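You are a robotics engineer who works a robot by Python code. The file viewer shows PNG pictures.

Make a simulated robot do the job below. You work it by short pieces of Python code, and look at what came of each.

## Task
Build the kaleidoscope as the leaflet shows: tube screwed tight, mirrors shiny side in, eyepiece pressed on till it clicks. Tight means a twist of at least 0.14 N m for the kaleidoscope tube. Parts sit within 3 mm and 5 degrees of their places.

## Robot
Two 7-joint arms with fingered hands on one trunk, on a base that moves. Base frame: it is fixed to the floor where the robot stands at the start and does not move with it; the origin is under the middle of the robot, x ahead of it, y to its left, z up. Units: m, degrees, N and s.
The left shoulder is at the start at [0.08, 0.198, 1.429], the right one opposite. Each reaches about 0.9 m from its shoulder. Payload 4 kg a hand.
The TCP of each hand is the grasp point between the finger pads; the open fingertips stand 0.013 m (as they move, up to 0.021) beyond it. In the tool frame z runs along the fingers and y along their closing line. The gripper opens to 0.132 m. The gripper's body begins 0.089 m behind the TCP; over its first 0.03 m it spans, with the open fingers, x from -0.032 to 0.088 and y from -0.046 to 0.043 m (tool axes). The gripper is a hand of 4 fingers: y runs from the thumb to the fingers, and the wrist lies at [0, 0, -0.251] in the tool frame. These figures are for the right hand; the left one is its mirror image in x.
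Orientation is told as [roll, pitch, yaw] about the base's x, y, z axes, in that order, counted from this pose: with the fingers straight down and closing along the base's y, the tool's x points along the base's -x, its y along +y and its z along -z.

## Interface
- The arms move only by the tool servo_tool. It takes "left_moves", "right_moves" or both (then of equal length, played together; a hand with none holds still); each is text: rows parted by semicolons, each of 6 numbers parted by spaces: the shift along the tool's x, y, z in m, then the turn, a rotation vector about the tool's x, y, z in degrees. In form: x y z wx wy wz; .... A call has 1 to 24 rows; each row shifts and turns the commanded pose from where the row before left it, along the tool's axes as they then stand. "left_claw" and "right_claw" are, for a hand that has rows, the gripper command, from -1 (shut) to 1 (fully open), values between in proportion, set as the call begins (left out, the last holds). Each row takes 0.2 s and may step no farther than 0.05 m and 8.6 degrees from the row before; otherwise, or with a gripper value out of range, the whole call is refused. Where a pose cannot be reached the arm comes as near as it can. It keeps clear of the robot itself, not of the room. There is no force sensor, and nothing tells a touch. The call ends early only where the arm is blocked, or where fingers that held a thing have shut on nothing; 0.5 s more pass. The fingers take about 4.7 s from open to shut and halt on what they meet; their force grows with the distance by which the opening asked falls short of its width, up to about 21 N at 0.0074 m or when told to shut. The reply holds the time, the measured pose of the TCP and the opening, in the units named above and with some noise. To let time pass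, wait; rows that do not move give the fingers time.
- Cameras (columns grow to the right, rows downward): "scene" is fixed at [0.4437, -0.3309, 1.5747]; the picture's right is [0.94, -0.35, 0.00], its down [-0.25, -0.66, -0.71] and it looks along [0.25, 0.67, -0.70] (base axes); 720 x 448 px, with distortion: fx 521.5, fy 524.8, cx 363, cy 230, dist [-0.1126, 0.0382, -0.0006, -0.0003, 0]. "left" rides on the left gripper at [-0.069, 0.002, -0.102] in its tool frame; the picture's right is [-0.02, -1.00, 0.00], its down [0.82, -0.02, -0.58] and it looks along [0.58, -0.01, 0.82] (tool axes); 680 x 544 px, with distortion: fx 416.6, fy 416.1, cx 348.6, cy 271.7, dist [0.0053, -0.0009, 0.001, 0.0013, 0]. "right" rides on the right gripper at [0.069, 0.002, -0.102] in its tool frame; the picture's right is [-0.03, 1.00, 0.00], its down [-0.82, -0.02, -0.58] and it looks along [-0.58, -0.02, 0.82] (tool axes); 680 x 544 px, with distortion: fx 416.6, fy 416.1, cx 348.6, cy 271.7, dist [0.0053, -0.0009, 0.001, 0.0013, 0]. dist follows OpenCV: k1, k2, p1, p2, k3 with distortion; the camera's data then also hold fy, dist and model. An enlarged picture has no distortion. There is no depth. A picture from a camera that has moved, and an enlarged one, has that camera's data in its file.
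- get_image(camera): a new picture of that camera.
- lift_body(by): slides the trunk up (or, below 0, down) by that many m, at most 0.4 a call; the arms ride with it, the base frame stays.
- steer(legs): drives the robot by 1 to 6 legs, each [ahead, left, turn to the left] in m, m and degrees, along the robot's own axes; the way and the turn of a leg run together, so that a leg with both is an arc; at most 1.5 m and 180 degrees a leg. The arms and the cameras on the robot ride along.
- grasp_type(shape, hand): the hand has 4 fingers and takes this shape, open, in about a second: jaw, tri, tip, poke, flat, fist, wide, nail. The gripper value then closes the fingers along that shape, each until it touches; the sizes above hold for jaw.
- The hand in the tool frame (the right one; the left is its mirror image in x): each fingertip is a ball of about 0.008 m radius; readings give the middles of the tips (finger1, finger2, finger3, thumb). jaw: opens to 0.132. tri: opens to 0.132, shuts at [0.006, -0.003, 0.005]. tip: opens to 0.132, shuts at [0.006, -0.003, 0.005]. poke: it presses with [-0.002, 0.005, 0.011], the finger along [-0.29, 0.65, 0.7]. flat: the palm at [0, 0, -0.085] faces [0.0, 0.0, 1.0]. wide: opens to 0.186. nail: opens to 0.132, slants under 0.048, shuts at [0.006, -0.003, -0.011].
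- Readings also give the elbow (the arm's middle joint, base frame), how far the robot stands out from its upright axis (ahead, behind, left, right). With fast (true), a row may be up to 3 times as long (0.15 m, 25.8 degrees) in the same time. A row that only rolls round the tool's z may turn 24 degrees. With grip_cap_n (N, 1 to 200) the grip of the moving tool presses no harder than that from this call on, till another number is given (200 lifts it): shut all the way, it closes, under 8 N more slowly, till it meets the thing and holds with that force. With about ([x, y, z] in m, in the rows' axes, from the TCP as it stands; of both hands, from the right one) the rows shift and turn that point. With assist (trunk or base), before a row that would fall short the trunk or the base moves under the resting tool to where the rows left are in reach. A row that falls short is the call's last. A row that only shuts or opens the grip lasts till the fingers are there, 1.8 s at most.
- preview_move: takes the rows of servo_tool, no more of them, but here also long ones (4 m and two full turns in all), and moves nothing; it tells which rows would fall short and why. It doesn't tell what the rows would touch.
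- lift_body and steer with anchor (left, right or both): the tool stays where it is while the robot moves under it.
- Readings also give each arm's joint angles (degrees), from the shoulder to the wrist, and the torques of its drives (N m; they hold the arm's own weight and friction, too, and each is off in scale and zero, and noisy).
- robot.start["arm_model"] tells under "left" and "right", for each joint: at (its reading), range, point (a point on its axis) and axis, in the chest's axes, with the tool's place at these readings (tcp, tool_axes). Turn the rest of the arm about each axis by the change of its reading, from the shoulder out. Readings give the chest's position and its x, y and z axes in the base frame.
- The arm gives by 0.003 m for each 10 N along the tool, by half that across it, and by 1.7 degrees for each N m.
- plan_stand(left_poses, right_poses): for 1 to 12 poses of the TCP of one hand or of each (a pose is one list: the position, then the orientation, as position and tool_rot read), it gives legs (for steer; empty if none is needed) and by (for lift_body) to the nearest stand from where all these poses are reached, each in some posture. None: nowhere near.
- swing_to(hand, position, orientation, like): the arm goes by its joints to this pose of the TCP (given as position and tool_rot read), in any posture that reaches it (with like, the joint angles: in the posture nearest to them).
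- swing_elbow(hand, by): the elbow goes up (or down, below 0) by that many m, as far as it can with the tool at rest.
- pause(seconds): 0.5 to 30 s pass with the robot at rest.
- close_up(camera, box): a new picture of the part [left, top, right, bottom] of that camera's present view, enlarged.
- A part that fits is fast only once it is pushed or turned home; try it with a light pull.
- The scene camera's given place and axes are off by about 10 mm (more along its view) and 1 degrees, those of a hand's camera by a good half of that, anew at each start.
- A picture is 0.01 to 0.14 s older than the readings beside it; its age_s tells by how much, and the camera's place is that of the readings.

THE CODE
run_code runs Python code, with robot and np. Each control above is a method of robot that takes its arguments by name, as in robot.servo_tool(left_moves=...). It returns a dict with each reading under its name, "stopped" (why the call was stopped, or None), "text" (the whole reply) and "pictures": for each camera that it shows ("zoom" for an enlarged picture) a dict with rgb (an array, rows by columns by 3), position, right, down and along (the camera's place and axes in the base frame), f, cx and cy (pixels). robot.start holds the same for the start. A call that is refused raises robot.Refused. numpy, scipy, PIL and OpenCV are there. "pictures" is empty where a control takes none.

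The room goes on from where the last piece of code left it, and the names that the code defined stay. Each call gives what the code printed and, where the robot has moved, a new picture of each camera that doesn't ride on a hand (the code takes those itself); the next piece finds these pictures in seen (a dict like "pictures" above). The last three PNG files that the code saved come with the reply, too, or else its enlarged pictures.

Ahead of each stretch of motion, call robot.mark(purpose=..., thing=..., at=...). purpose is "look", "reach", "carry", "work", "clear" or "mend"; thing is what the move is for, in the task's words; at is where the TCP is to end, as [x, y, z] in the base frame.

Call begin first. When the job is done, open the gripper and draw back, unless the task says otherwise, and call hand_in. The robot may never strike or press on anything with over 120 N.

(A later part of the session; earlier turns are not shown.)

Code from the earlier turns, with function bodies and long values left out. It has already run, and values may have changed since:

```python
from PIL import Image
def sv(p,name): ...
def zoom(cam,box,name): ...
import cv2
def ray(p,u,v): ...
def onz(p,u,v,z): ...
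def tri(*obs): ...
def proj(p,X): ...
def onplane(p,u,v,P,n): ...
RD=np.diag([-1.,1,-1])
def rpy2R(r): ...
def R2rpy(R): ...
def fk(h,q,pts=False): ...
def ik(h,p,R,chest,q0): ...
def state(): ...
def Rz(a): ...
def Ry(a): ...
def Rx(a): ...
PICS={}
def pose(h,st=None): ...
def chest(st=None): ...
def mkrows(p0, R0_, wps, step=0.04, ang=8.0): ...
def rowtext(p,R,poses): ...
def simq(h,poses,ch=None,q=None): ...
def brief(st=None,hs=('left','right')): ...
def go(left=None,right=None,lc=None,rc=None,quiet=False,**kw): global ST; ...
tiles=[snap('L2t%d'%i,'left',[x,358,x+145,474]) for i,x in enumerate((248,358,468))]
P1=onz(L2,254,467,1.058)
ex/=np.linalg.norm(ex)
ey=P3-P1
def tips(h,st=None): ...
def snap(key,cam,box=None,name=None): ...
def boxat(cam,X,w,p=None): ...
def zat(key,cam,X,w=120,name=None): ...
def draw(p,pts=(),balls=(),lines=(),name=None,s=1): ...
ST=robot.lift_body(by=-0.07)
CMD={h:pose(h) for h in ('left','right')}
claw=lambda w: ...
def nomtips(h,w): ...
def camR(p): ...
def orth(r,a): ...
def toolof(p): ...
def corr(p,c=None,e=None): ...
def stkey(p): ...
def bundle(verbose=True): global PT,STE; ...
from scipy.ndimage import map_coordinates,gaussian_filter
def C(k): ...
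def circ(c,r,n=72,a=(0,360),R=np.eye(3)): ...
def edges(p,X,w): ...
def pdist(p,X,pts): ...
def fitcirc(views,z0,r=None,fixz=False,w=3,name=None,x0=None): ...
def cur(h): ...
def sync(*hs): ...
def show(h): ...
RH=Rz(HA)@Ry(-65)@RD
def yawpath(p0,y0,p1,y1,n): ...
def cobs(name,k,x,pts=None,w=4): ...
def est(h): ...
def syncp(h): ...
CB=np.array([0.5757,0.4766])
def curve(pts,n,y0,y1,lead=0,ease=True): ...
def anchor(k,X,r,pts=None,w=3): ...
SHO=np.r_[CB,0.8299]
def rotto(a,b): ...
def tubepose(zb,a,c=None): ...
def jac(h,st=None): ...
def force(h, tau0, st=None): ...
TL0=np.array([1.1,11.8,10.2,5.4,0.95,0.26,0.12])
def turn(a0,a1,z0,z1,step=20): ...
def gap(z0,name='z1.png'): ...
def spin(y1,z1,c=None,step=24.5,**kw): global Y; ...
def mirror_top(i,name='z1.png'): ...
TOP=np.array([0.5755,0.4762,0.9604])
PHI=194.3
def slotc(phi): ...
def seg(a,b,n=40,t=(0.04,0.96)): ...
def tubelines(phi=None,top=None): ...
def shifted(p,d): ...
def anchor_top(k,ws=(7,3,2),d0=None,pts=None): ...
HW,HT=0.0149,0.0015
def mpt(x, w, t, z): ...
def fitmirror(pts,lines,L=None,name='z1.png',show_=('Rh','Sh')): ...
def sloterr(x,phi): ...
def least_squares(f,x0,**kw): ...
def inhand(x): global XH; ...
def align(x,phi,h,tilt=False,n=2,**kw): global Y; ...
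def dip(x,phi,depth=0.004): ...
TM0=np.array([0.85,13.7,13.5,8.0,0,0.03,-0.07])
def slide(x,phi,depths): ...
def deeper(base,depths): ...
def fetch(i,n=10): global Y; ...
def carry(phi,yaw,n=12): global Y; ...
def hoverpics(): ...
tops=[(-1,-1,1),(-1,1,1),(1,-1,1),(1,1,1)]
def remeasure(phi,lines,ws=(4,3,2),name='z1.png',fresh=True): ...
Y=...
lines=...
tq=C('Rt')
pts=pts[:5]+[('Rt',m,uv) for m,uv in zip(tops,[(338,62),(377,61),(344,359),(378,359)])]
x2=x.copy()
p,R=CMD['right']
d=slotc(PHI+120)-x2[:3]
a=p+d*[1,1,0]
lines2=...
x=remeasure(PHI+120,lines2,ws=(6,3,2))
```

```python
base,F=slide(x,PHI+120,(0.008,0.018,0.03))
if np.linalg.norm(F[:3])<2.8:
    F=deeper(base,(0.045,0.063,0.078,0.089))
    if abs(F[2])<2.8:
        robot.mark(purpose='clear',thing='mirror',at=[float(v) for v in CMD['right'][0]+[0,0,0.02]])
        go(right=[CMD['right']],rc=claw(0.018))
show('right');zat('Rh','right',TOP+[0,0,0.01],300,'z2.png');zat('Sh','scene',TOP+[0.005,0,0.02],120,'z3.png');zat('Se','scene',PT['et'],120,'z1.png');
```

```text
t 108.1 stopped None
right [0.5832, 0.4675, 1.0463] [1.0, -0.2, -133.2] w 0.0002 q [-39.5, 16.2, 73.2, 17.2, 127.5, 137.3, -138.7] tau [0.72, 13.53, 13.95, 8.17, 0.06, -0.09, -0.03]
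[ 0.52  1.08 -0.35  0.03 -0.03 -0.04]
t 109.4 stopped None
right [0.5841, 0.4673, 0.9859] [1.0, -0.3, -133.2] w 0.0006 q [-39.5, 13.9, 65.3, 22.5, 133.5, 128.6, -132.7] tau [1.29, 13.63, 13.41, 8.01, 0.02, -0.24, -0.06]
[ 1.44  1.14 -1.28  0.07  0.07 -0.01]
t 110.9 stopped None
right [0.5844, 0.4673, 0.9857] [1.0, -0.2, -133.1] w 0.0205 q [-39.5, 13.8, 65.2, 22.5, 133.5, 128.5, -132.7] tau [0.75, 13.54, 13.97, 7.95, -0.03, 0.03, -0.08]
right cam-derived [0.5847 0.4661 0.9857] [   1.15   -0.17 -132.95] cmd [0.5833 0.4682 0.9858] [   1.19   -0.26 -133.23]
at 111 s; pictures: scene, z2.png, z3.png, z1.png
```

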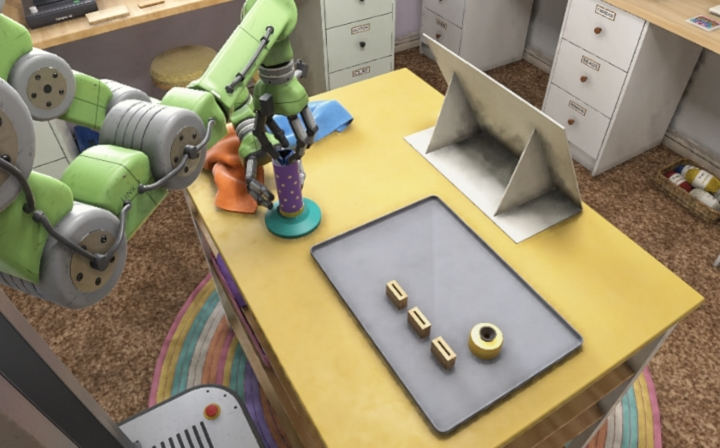

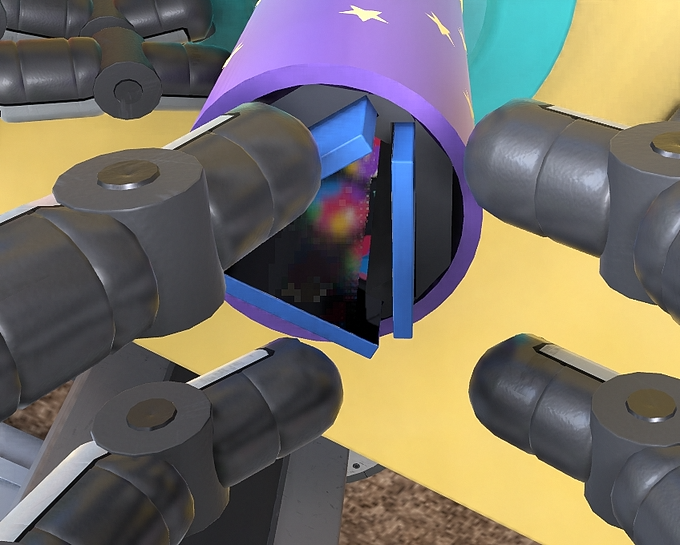

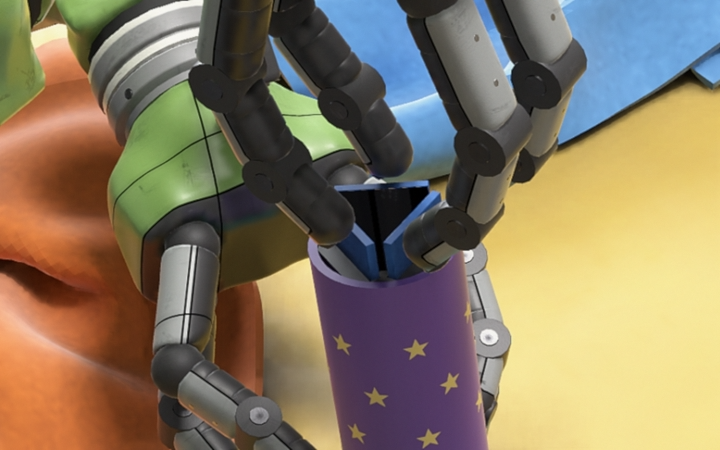

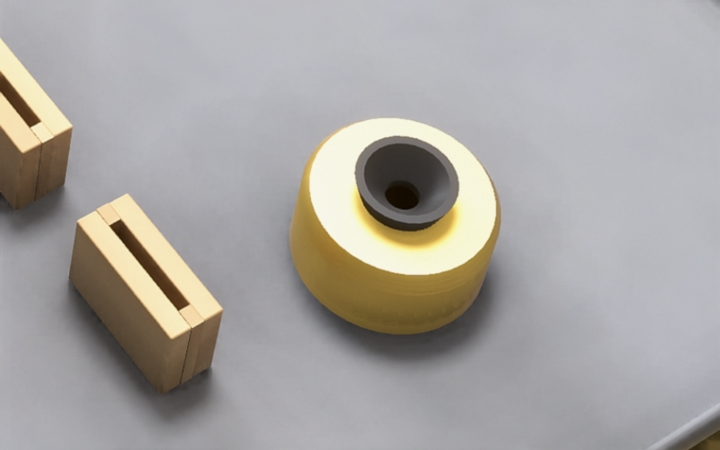

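```python
p0,R=CMD['right'];g=np.array([0.8009+0.001,0.0597,0.8265]);YE=190.4
robot.mark(purpose='reach',thing='eyepiece',at=[float(v) for v in g])
pr=[(p0+[0,0,0.012],R)]+curve([p0+[0,0,0.012],p0+[0.018,-0.03,0.022],[0.71,0.25,0.965],g+[-0.008,0.018,0.06],g+[0,0,0.034]],14,Y,YE)+[(g+[0,0,0.014],Rz(YE)@RD),(g,Rz(YE)@RD)]
t=robot.preview_move(right_moves=rowtext(*CMD['right'],pr))['text'];print(t.split('\n')[0])
if 'every row' in t:
    go(right=pr,rc=claw(0.068));Y=YE;show('right')
    zat('Re','right',PT['et']+Rz(Y)@[0,-0.006,0],400,'z1.png');zat('St','scene',TOP,120)
    E=[[slotc(PHI+120*k)+Rz(PHI+120*k)@[t*HT,w*HW,0.0124] for w,t in ((-1,-1),(-1,1),(1,1),(1,-1),(-1,-1))] for k in range(3)]
    draw(C('St'),lines=E,name='z2.png',s=2)
```

```text
every row is in reach
t 114.8 stopped None
right [0.8009, 0.061, 0.8267] [-0.1, 0.2, -169.6] w 0.0665 q [12.2, 34.4, 25.0, 17.9, 152.1, 93.4, -129.6] tau [0.45, 15.64, 13.27, 7.68, 0.02, 0.11, -0.1]
right cam-derived [0.8025 0.061  0.8265] [  -0.14    0.11 -169.58] cmd [0.8019 0.0597 0.8265] [   0.     0.  -169.6]
at 115 s; pictures: scene, z1.png, z2.png
```

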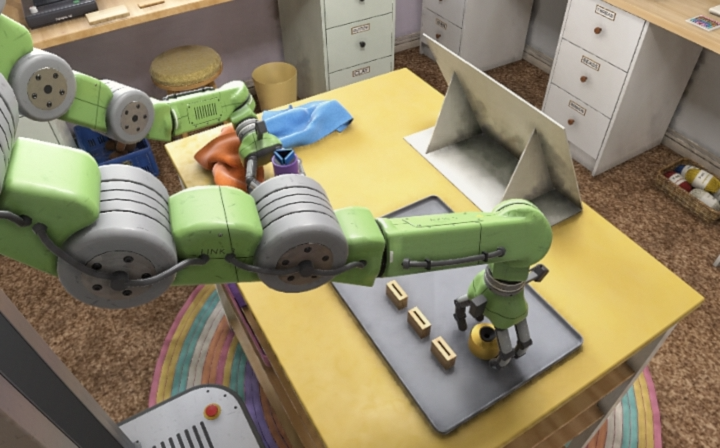

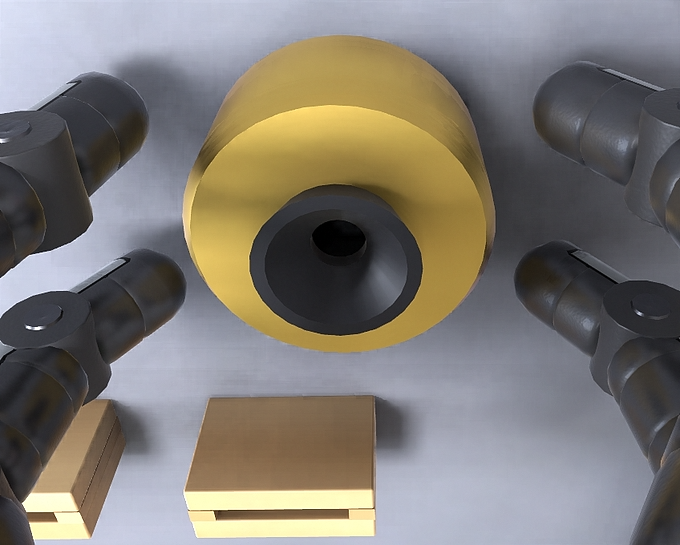

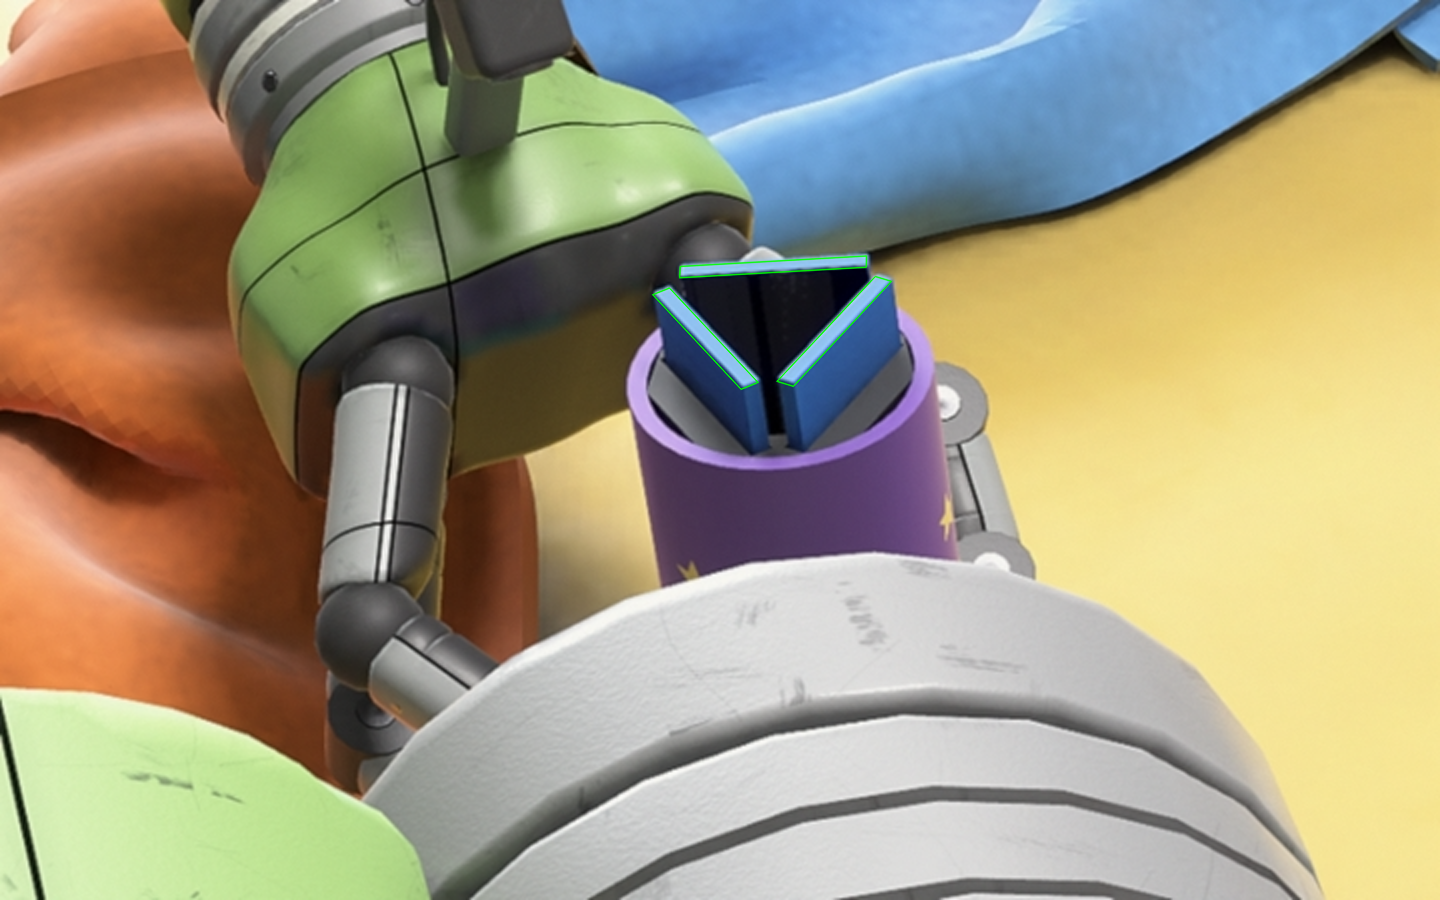

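```python
e1=fitcirc({'Re':[(190,225),(338,105),(487,232),(335,352),(240,135),(435,135)],'Se':[(309,187),(395,118),(497,207),(405,274)]},0.8324,w=2);tp,tR=toolof(PICS['Re']);d=e1[:3]-tp;print(d)
eb=fitcirc({'Re':[(340,35),(275,53),(410,53),(225,98),(458,95)],'Se':[(292,262),(330,312),(400,333),(460,314),(487,277)]},0.8045,w=2)
RE=Rz(YE)@RD;p1=CMD['right'][0]+[d[0],d[1],0]
go(right=[(p1,RE)]*4,rc=-1,grip_cap_n=12);print(ST['right_fingertips'])
if 0.03<ST['right_grip_width']<0.044:
    tg=np.r_[TOP[:2]+[0.0005,0.0015],0.9728+0.022+0.005]
    robot.mark(purpose='carry',thing='eyepiece',at=[float(tg[0]),float(tg[1]),0.971])
    pr=[(p1+[0,0,0.015],RE)]+curve([p1+[0,0,0.015],p1+[-0.008,0.025,0.06],[0.715,0.27,0.975],tg+[0.03,-0.045,0.012],tg+[0.003,-0.004,0.007]],15,YE,YE)+[(tg,RE)]
    t=robot.preview_move(right_moves=rowtext(*CMD['right'],pr))['text'];print(t.split('\n')[0])
    if 'every row' in t:
        go(right=pr);show('right');snap('Re','right',[170,60,500,324],'z1.png');zat('Se','scene',TOP+[0,0,0.015],120,'z2.png')
```

```text
circle [0.8008 0.0611 0.8319 0.0261] med 0.59 {'Re': 48, 'Se': 58}
[-0.0017  0.0001  0.0054]
circle [0.8005 0.0607 0.8052 0.0289] med 0.45 {'Re': 33, 'Se': 41}
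t 116.1 stopped None
right [0.7996, 0.0591, 0.8264] [-0.1, 0.3, -169.6] w 0.0437 q [12.2, 33.4, 25.9, 18.3, 151.9, 93.7, -129.9] tau [0.57, 15.49, 13.22, 7.45, 0.01, 0.02, -0.08]
[[0.0175, 0.0309, 0.0047], [-0.0185, 0.0302, 0.0047], [-0.0181, -0.0297, 0.0053], [0.019, -0.0291, 0.0045]]
every row is in reach
t 120.1 stopped None
right [0.5747, 0.478, 1.0012] [0.0, 0.1, -169.6] w 0.0409 q [-40.3, 15.1, 61.6, 29.0, 130.4, 135.1, -99.4] tau [0.98, 13.55, 14.07, 8.16, 0.04, 0.01, -0.07]
right cam-derived [0.5749 0.4768 1.0019] [  -0.05   -0.03 -169.65] cmd [0.576  0.4777 0.9998] [   0.     0.  -169.6]
at 120 s; pictures: scene, z1.png, z2.png
```

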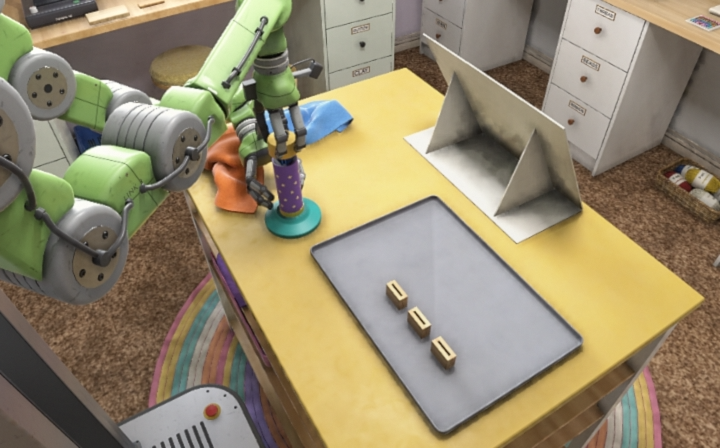

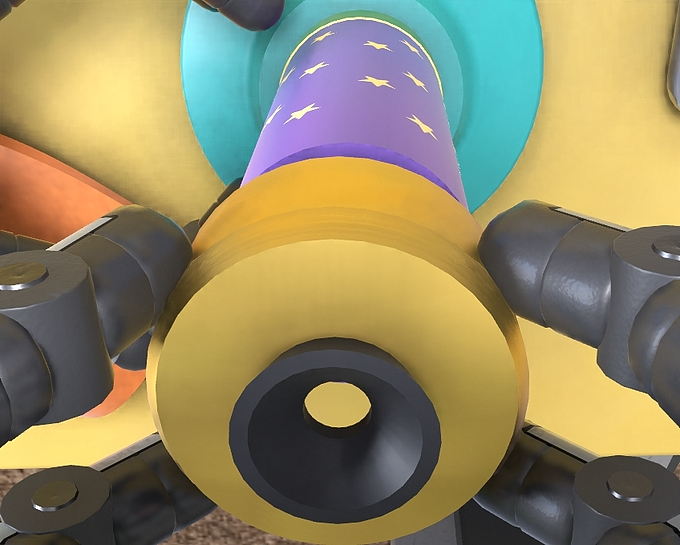

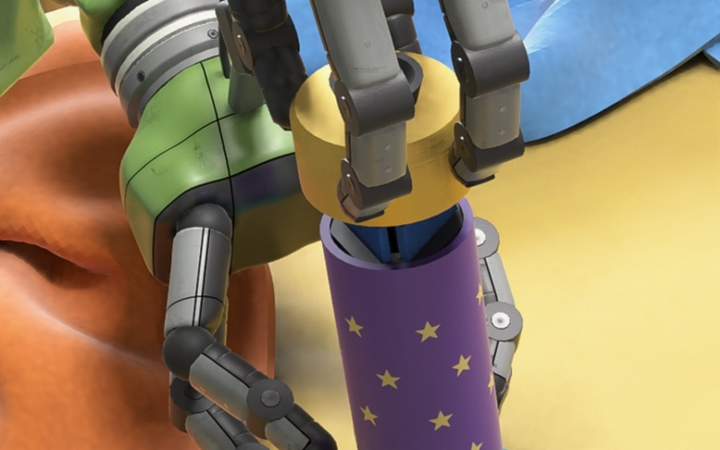

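```python
p=PICS['Re'];STE.pop(stkey(p),None);q0=C('Re')
A1=np.array([(265,170),(300,151),(345,143),(390,149),(430,168),(455,193)],float);A2=np.array([(285,72),(320,27),(360,16),(400,27),(438,75)],float)
s=least_squares(lambda d:np.r_[pdist(shifted(q0,d),circ(TOP,0.0244,360),A1),pdist(shifted(q0,d),circ(np.r_[TOP[:2],0.8416],0.0249,360),A2),d[2]/0.0007],np.zeros(3),x_scale=1e-3);print(s.x*1000,s.fun.round(1));STE[stkey(p)]=np.r_[camR(p).T@s.x,0,0,0]
e1=fitcirc({'Re':[(156,385),(335,239),(516,395),(220,272),(450,275),(205,490),(470,492)],'Se':[(296,108),(310,78),(320,137),(430,135),(450,122),(440,60)]},1.007,r=0.0261,w=2,name='z1.png')
eb=fitcirc({'Re':[(335,157),(255,178),(420,178),(210,220),(468,215)],'Se':[(303,195),(330,217),(400,226),(440,213),(463,195)]},0.98,r=0.0289,w=2,name='z2.png')
ts=fitcirc({'Se':[(320,232),(335,255),(395,270),(450,252),(472,222)]},0.9604,r=0.0244,fixz=True,w=2)
```

```text
[ 0.3326  0.5422 -0.1605] [-0.4  0.3  1.   0.5 -0.8 -0.5  0.7 -0.9 -0.7  0.   1.2 -0.2]
circle [0.5754 0.4768 1.0078 0.0261] med 0.32 {'Re': 92, 'Se': 54}
circle [0.5746 0.4768 0.9806 0.0289] med 0.5 {'Re': 32, 'Se': 36}
circle [0.5756 0.4762 0.9604 0.0244] med 0.24 {'Se': 75}
at 120 s; pictures: z1.png, z2.png
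```

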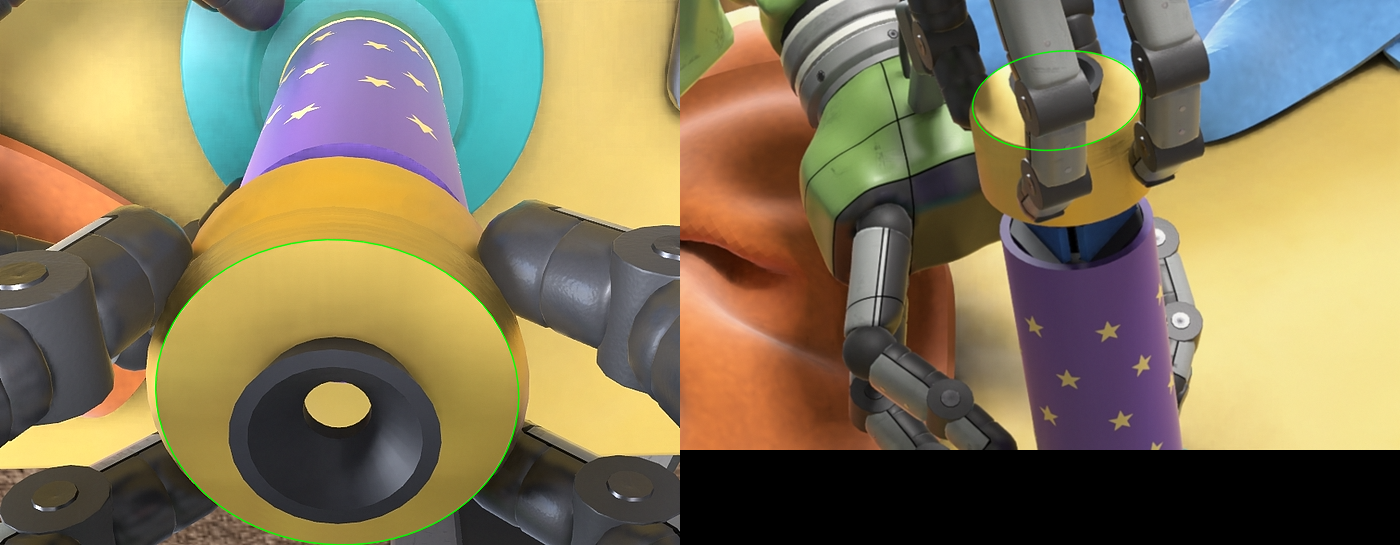

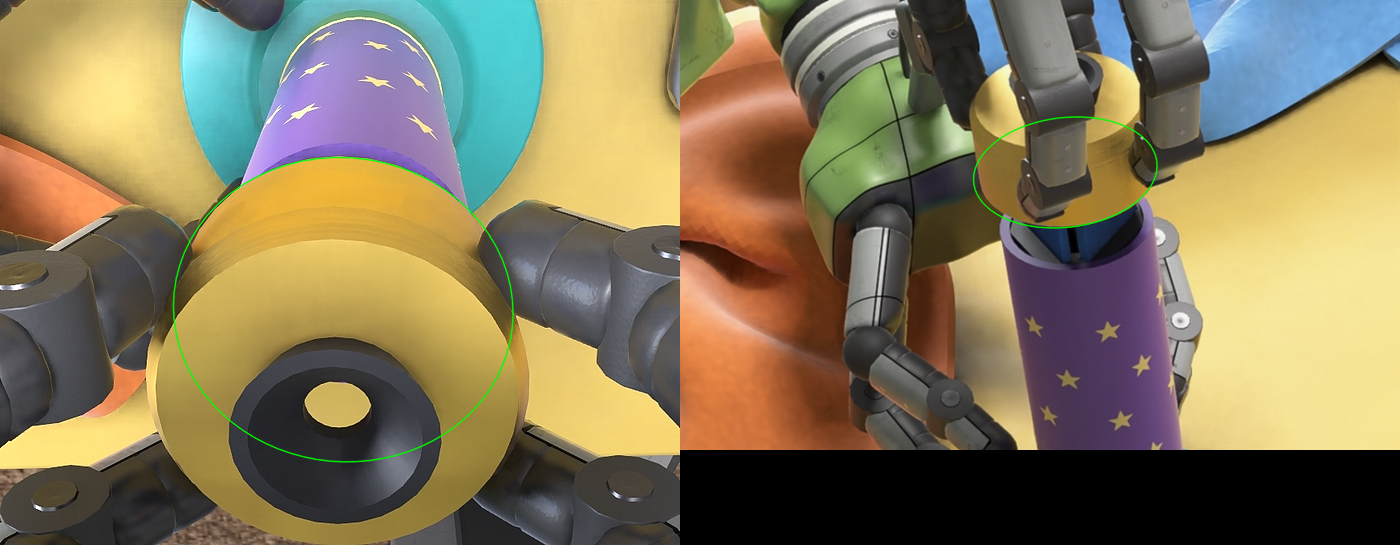

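```python
TE0=np.array([0.85,13.6,13.9,8.05,0.02,0.02,-0.07]);pe=CMD['right'][0]+[0.0002,-0.0004,0];EZ0=1.0078
def eyez(z0):
    zat('Se','scene',TOP+[0,0,0.015],120);snap('Re','right',[170,80,500,344],'z2.png');q=C('Se')
    im=gaussian_filter(np.asarray(q['rgb']).astype(float),(1,1,0));G=np.minimum(np.sqrt((np.gradient(im,axis=0)**2+np.gradient(im,axis=1)**2).sum(2)),25);zs=np.arange(z0-0.008,z0+0.008,0.0001);sc=[]
    for z in zs:
        uv=proj(q,np.vstack([circ(np.r_[TOP[:2],z],0.0261,90),circ(np.r_[TOP[:2],z-0.0277],0.028,50,(185,335))]));sc.append(map_coordinates(G,[uv[:,1],uv[:,0]],order=1).mean())
    z=zs[np.argmax(sc)];draw(q,lines=[circ(np.r_[TOP[:2],z],0.0261),circ(np.r_[TOP[:2],z-0.0277],0.028,50,(185,335))],name='z1.png');print('eyepiece top z',round(z,4),'TCP',est('right')[0].round(4),'F',force('right',TE0),'left',force('left',TL0)[:3]);return z
go(right=[(pe-[0,0,d],RE) for d in (0.008,0.015,0.020,0.024)]);eyez(EZ0-0.024);
```

```text
t 121.4 stopped None
right [0.576, 0.4771, 0.9782] [0.0, 0.1, -169.6] w 0.041 q [-40.3, 14.7, 58.0, 30.8, 133.0, 131.2, -96.9] tau [0.91, 13.62, 14.29, 8.4, 0.0, -0.03, -0.05]
eyepiece top z 0.984 TCP [0.5758 0.4763 0.978 ] F [ 0.17  0.09  0.42  0.03 -0.02 -0.02] left [  0.36  -1.46 -12.3 ]
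at 121 s; pictures: scene, z2.png, z1.png
```

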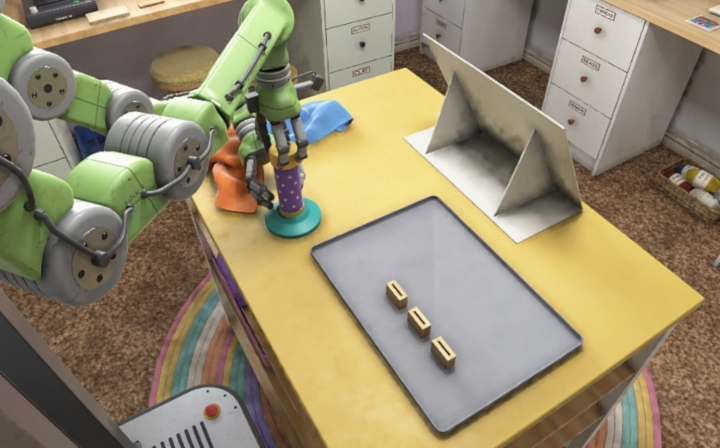

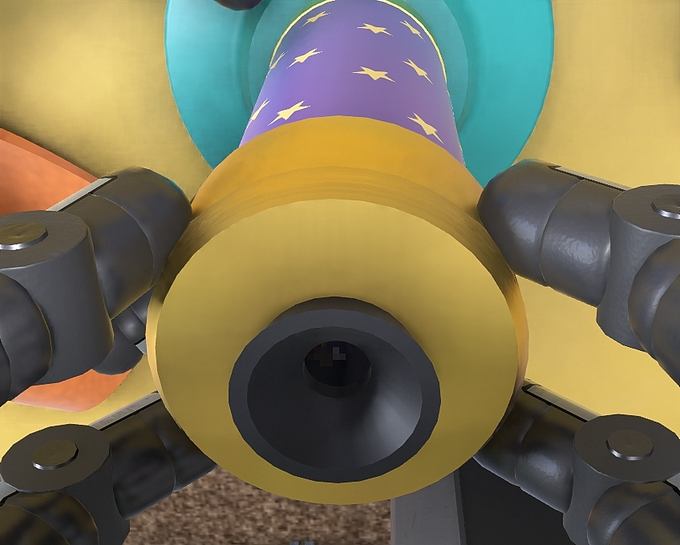

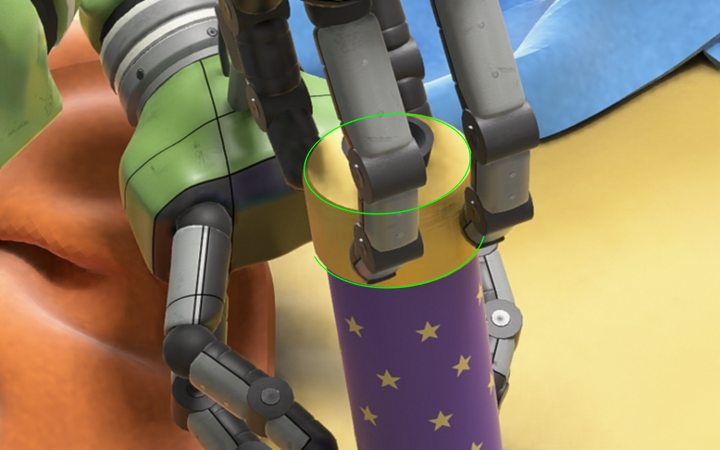

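```python
robot.mark(purpose='work',thing='eyepiece',at=[float(pe[0]),float(pe[1]),0.970])
go(right=[(pe-[0,0,d],RE) for d in (0.027,0.030,0.033)],rc=-1,grip_cap_n=20);z=eyez(0.978)
```

```text
t 122.5 stopped None
right [0.576, 0.4773, 0.9727] [-0.2, 0.2, -169.6] w 0.0402 q [-40.2, 14.5, 57.2, 31.4, 133.9, 130.1, -96.2] tau [1.67, 11.72, 11.54, 6.35, -0.37, -0.49, -0.08]
eyepiece top z 0.9794 TCP [0.5754 0.4773 0.9729] F [ 2.44  0.44 -5.72 -0.03  0.04  0.01] left [  0.49  -0.65 -11.13]
at 122 s; pictures: scene, z2.png, z1.png
```

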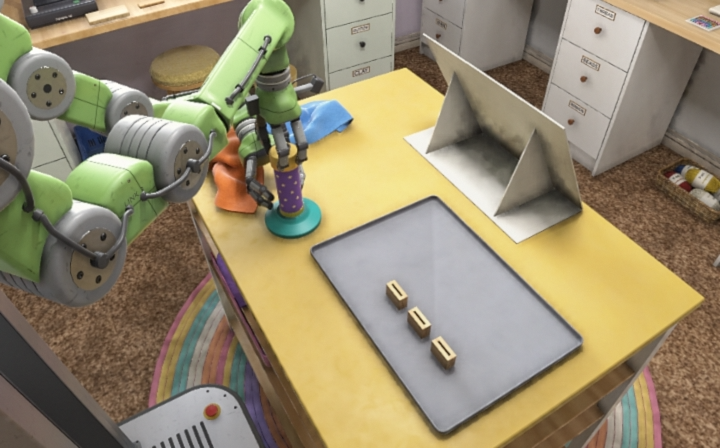

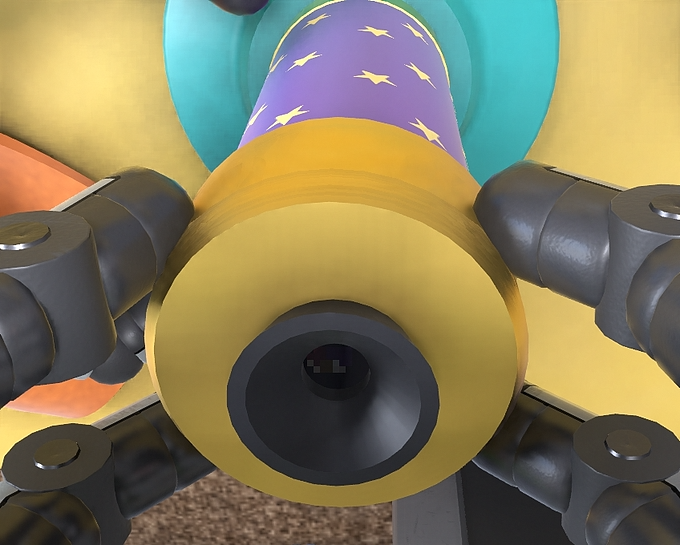

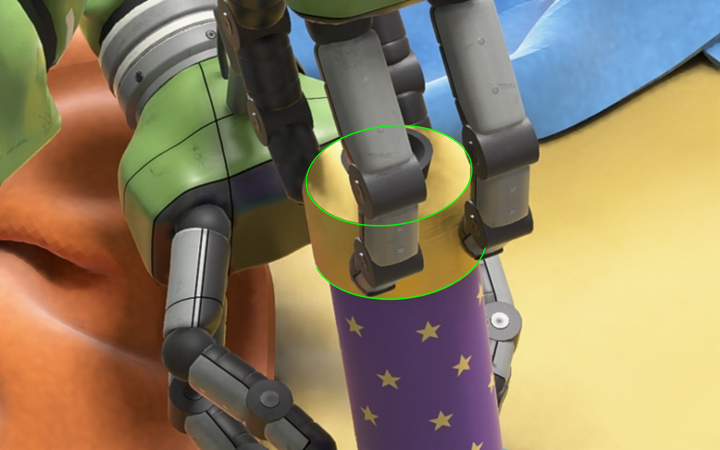

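```python
D=0.033;pe2=pe+[-0.0012,0,0];z_catch=z
for i in range(3):
    go(right=[(pe2-[0,0,D+0.002],RE),(pe2-[0,0,D+0.004],RE)],quiet=True);D+=0.004;z=eyez(0.977);F=force('right',TE0);print(D,ST['right_grip_width'])
    if z<z_catch-0.0012 or abs(F[2])>20 or z-est('right')[0][2]>0.011: break
```

```text
eyepiece top z 0.9794 TCP [0.5757 0.477  0.9726] F [  1.     1.61 -12.09  -0.1    0.04   0.04] left [ -0.78  -1.61 -10.48]
0.037000000000000005 0.0402
eyepiece top z 0.9795 TCP [0.5754 0.4768 0.972 ] F [  2.06   4.04 -18.25  -0.08   0.08   0.05] left [ 0.02 -3.31 -9.73]
0.04100000000000001 0.0402
eyepiece top z 0.9794 TCP [0.5749 0.477  0.972 ] F [  4.65   3.06 -23.95   0.01   0.08   0.04] left [-0.88 -2.86 -9.45]
0.04500000000000001 0.0405
at 125 s; pictures: scene, z2.png, z1.png
```

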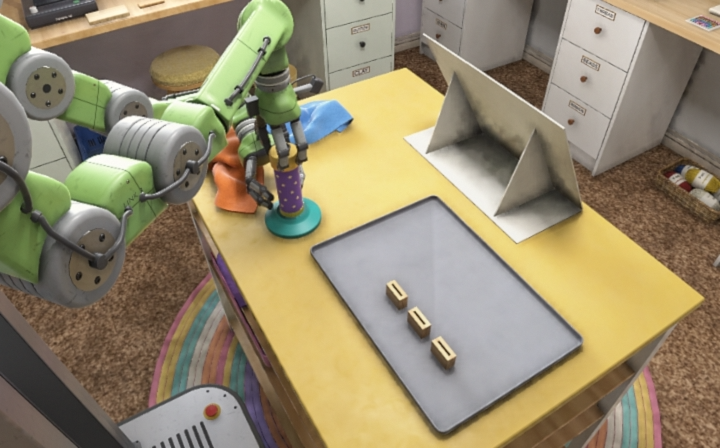

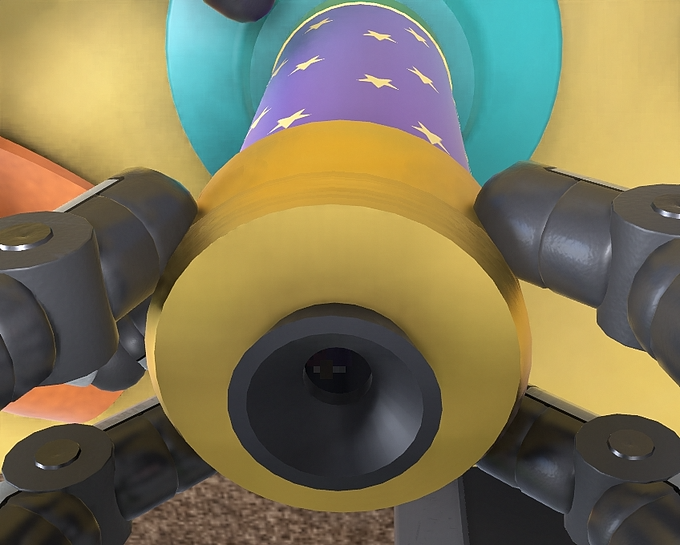

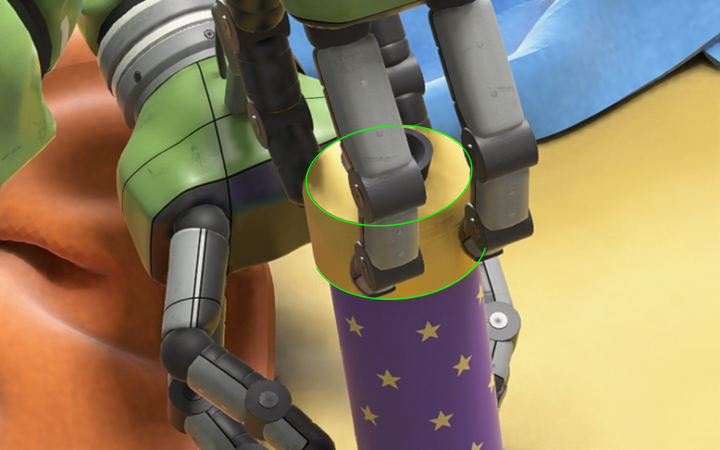

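```python
def rect(x0,x1,y0,y1,s):
    us=np.arange(x0,x1,1/s);vs=np.arange(y0,y1,1/s);gx,gy=np.meshgrid(-0.45+0.455*us/1399,-0.02+1.04*vs/999)
    X=(P1+gx[...,None]*ex+gy[...,None]*ey).reshape(-1,3);t=tiles[1];uv=proj(t,X).reshape(len(vs),len(us),2).astype(np.float32)
    return cv2.remap(np.asarray(t['rgb']),uv[...,0],uv[...,1],cv2.INTER_CUBIC)
Image.fromarray(np.clip(rect(530,780,555,945,3)*1.4,0,255).astype(np.uint8)).save('z1.png')
p=zat('Sa','scene',np.r_[TOP[:2],0.9],160);q=C('Sa')
th=np.radians(np.linspace(180,340,560));zz=np.arange(0.985,0.825,-0.0002);TT,ZZ=np.meshgrid(th,zz)
X=np.stack([TOP[0]+0.0244*np.cos(TT),TOP[1]+0.0002+0.0244*np.sin(TT),ZZ],-1).reshape(-1,3);uv=proj(q,X).reshape(len(zz),len(th),2).astype(np.float32)
un=cv2.remap(np.asarray(p['rgb']),uv[...,0],uv[...,1],cv2.INTER_CUBIC);Image.fromarray(un).save('z2.png')
from scipy.ndimage import label,center_of_mass
m=un[...,1].astype(int)>un[...,2].astype(int)+5;l,n=label(m)
print([(round(0.985-0.0002*center_of_mass(l==i)[0],4),int(center_of_mass(l==i)[1])) for i in range(1,n+1) if 150<(l==i).sum()<1500])
lf=rect(530,780,555,945,3).astype(int);m=(lf[...,1]>lf[...,2]+3)&(lf[...,0]>lf[...,2]+8);l,n=label(m)
print([np.round(center_of_mass(l==i),1).tolist() for i in range(1,n+1) if 80<(l==i).sum()<1200])
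```

```text
[(np.float64(0.9335), 113), (np.float64(0.9334), 325), (np.float64(0.9325), 540), (np.float64(0.9143), 198), (np.float64(0.9142), 410), (np.float64(0.8952), 324), (np.float64(0.8952), 111), (np.float64(0.8942), 539), (np.float64(0.8761), 197), (np.float64(0.876), 410), (np.float64(0.857), 323), (np.float64(0.8568), 110), (np.float64(0.8562), 539)]
[[390.7, 455.5], [404.1, 324.9], [452.5, 491.4], [467.2, 257.8], [497.1, 381.2], [569.3, 455.8], [583.0, 325.6], [645.1, 257.5], [676.0, 381.5], [748.4, 456.2], [761.8, 325.7], [819.8, 673.9]]
at 125 s; pictures: z1.png, z2.png
```

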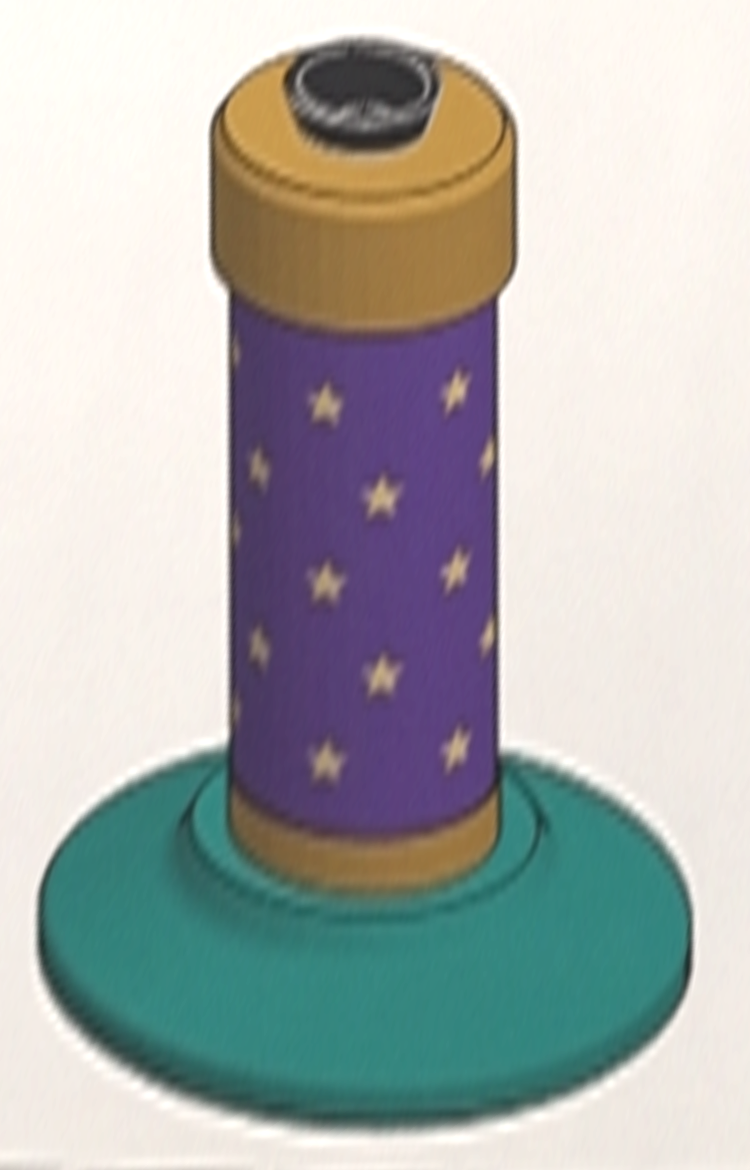

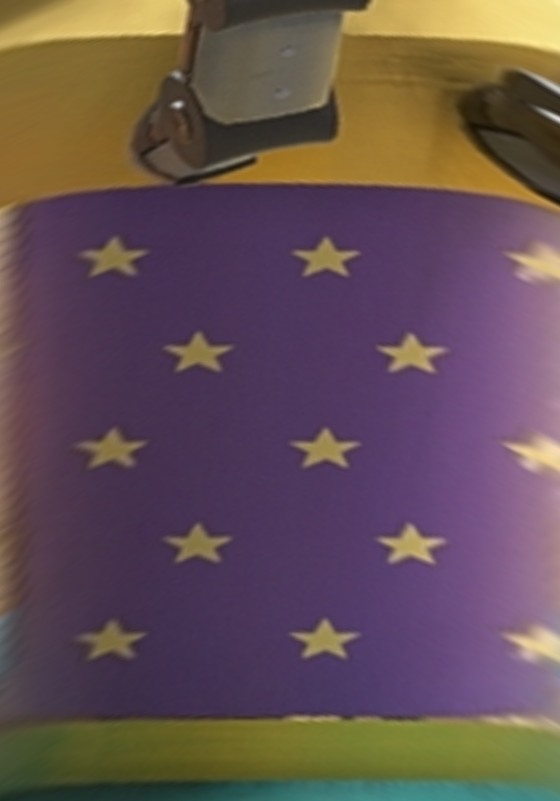

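```python
go(right=[(pe2-[0,0,0.038],RE),(pe2-[0,0,0.031],RE),(pe-[0,0,0.028],RE),(pe-[0,0,0.0258],RE)]);z=eyez(0.980)
zat('Sb','scene',np.r_[CB,0.84],120);draw(C('Sb'),lines=[circ(SHO,0.0318),circ(np.r_[CB,0.811],0.0597)],name='z3.png');
```

```text
t 125.9 stopped None
right [0.5749, 0.4768, 0.9724] [-0.1, -0.3, -169.5] w 0.0401 q [-40.3, 14.4, 57.5, 31.3, 133.4, 130.7, -96.6] tau [2.23, 16.21, 16.54, 10.07, -0.64, -0.4, -0.04]
eyepiece top z 0.9794 TCP [0.5753 0.4767 0.973 ] F [ 2.01 -1.68  5.64  0.02 -0.04 -0.03] left [ -1.5    0.12 -10.91]
at 126 s; pictures: scene, z2.png, z1.png, z3.png
```

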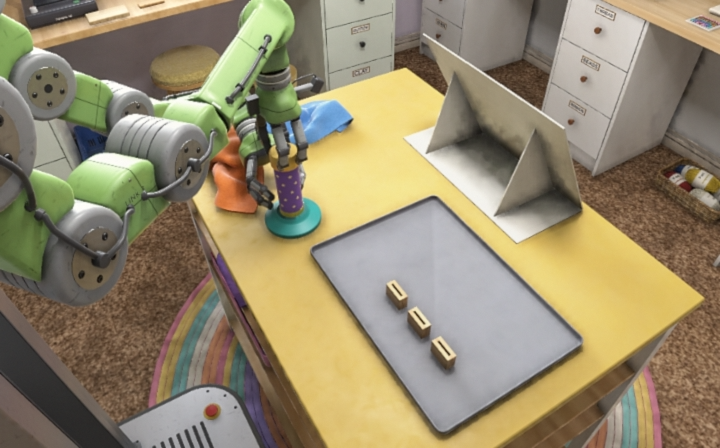

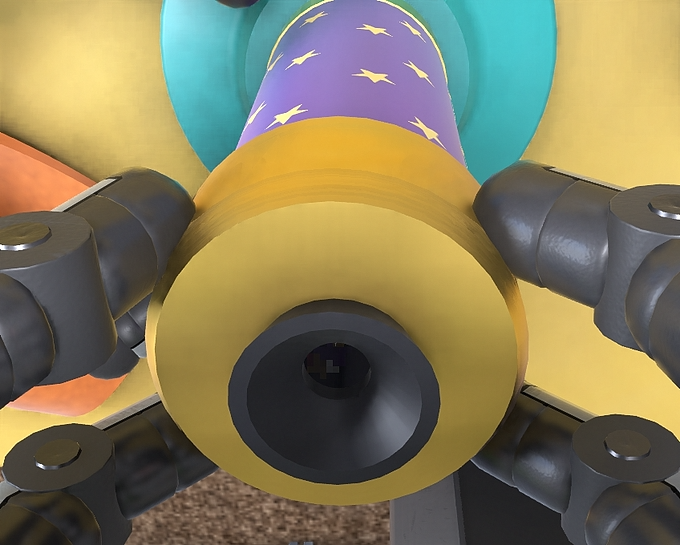

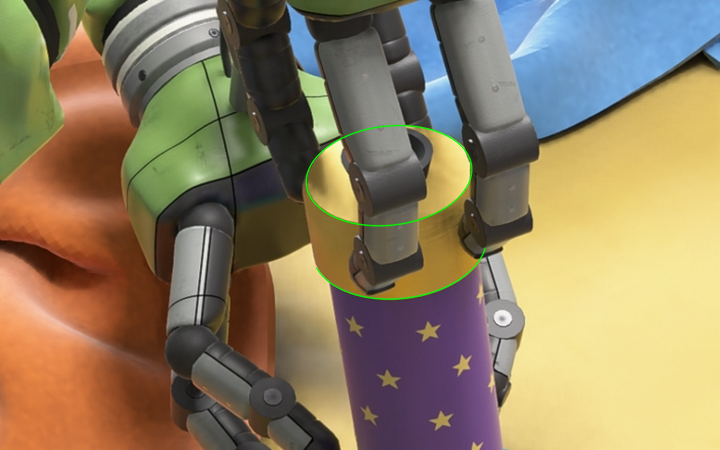

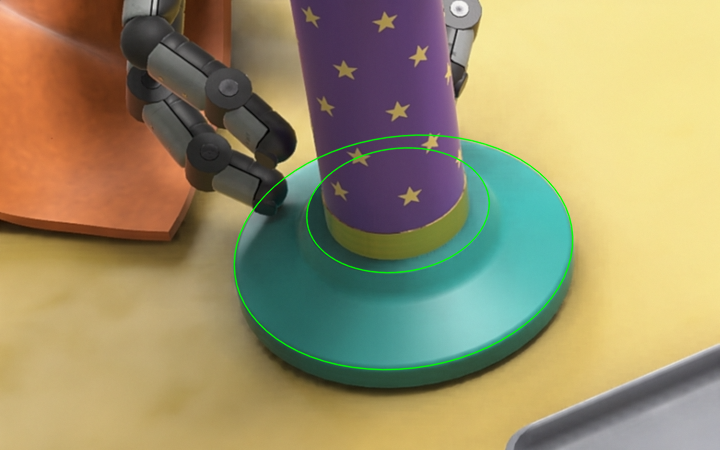

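```python
gap(0,'z2.png')
robot.mark(purpose='clear',thing='kaleidoscope',at=[0.66,0.34,1.04])
pn=pe+[-0.0008,0.0008,-0.029]
go(right=[(pn,RE)]*4,rc=claw(0.07))
if ST['right_grip_width']>0.055:
    pr=[(pn+[0,0,0.02],RE),(pn+[0,0,0.045],RE)]+curve([pn+[0,0,0.045],pn+[0.015,-0.025,0.068],[0.66,0.34,1.04]],6,YE,YE)
    l0=CMD['left'][0];pl=mkrows(l0,RH,[(l0+[0,0,0.01],RH,1),(l0+[-0.002,0.008,0.024],RH,1),(l0+[-0.018,0.085,0.09],RH,6)])
    t=robot.preview_move(left_moves=rowtext(*CMD['left'],pl),right_moves=rowtext(*CMD['right'],pr))['text'];print(t.split('\n')[0])
    if 'every row' in t: go(left=pl,right=pr,lc=claw(0.09),rc=claw(0.11))
zat('Sf','scene',np.r_[CB,0.9],210,'z1.png');
```

```text
circle [0.5746 0.4777 0.8292 0.0318] med 0.19 {'Lg': 74}
circle [0.5746 0.4777 0.8292 0.0318] med 0.24 {'Lg': 68}
gap mm 0.4
t 127.2 stopped None
right [0.5748, 0.477, 0.9728] [-0.1, -0.2, -169.6] w 0.0701 q [-40.4, 14.5, 57.4, 31.3, 133.4, 130.6, -96.4] tau [0.68, 13.61, 13.74, 7.85, 0.02, 0.01, -0.08]
every row is in reach
t 130.0 stopped None
left [0.5515, 0.5977, 0.9291] [-0.9, -65.1, -77.1] w 0.0883 q [37.1, 13.8, 36.3, 29.3, 125.2, -159.8, 44.1] tau [1.38, 12.87, 11.39, 5.93, 0.73, 0.58, 0.14]
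right [0.6597, 0.3392, 1.0382] [-0.1, -0.2, -169.6] w 0.1095 q [-22.2, 6.4, 78.4, 24.3, 125.2, 141.8, -122.5] tau [0.62, 12.19, 13.86, 7.85, 0.01, 0.06, -0.07]
at 130 s; pictures: scene, z2.png, z1.png
```

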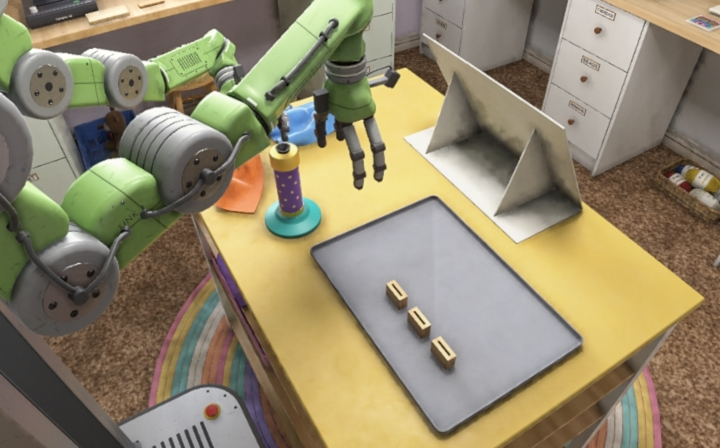

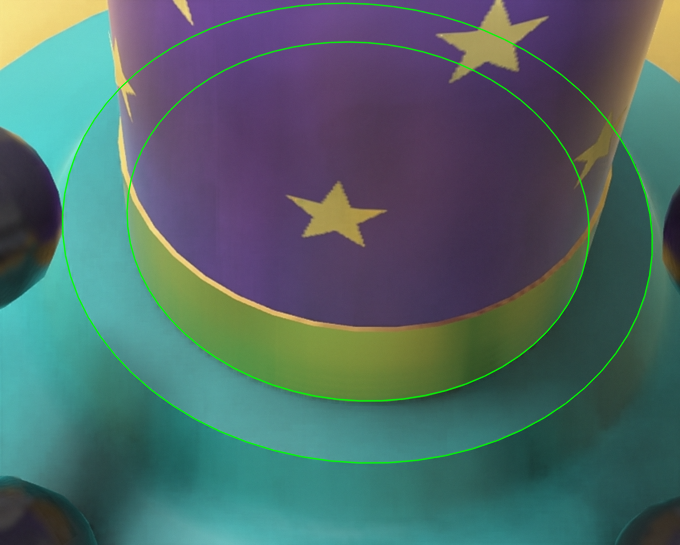

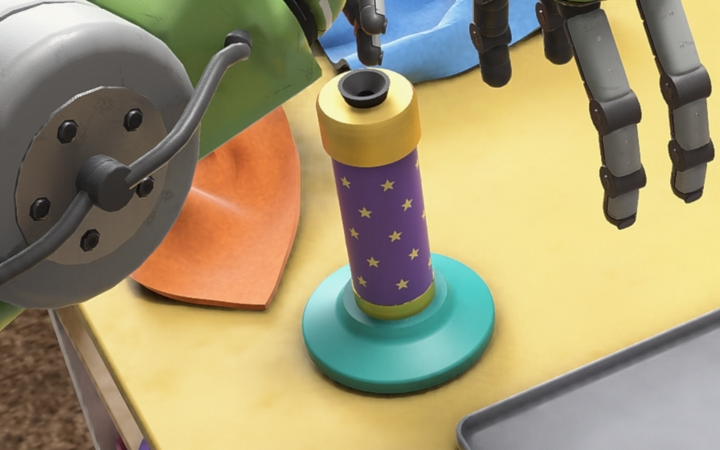

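Request:
hand_in()

```text
Handed in.
```

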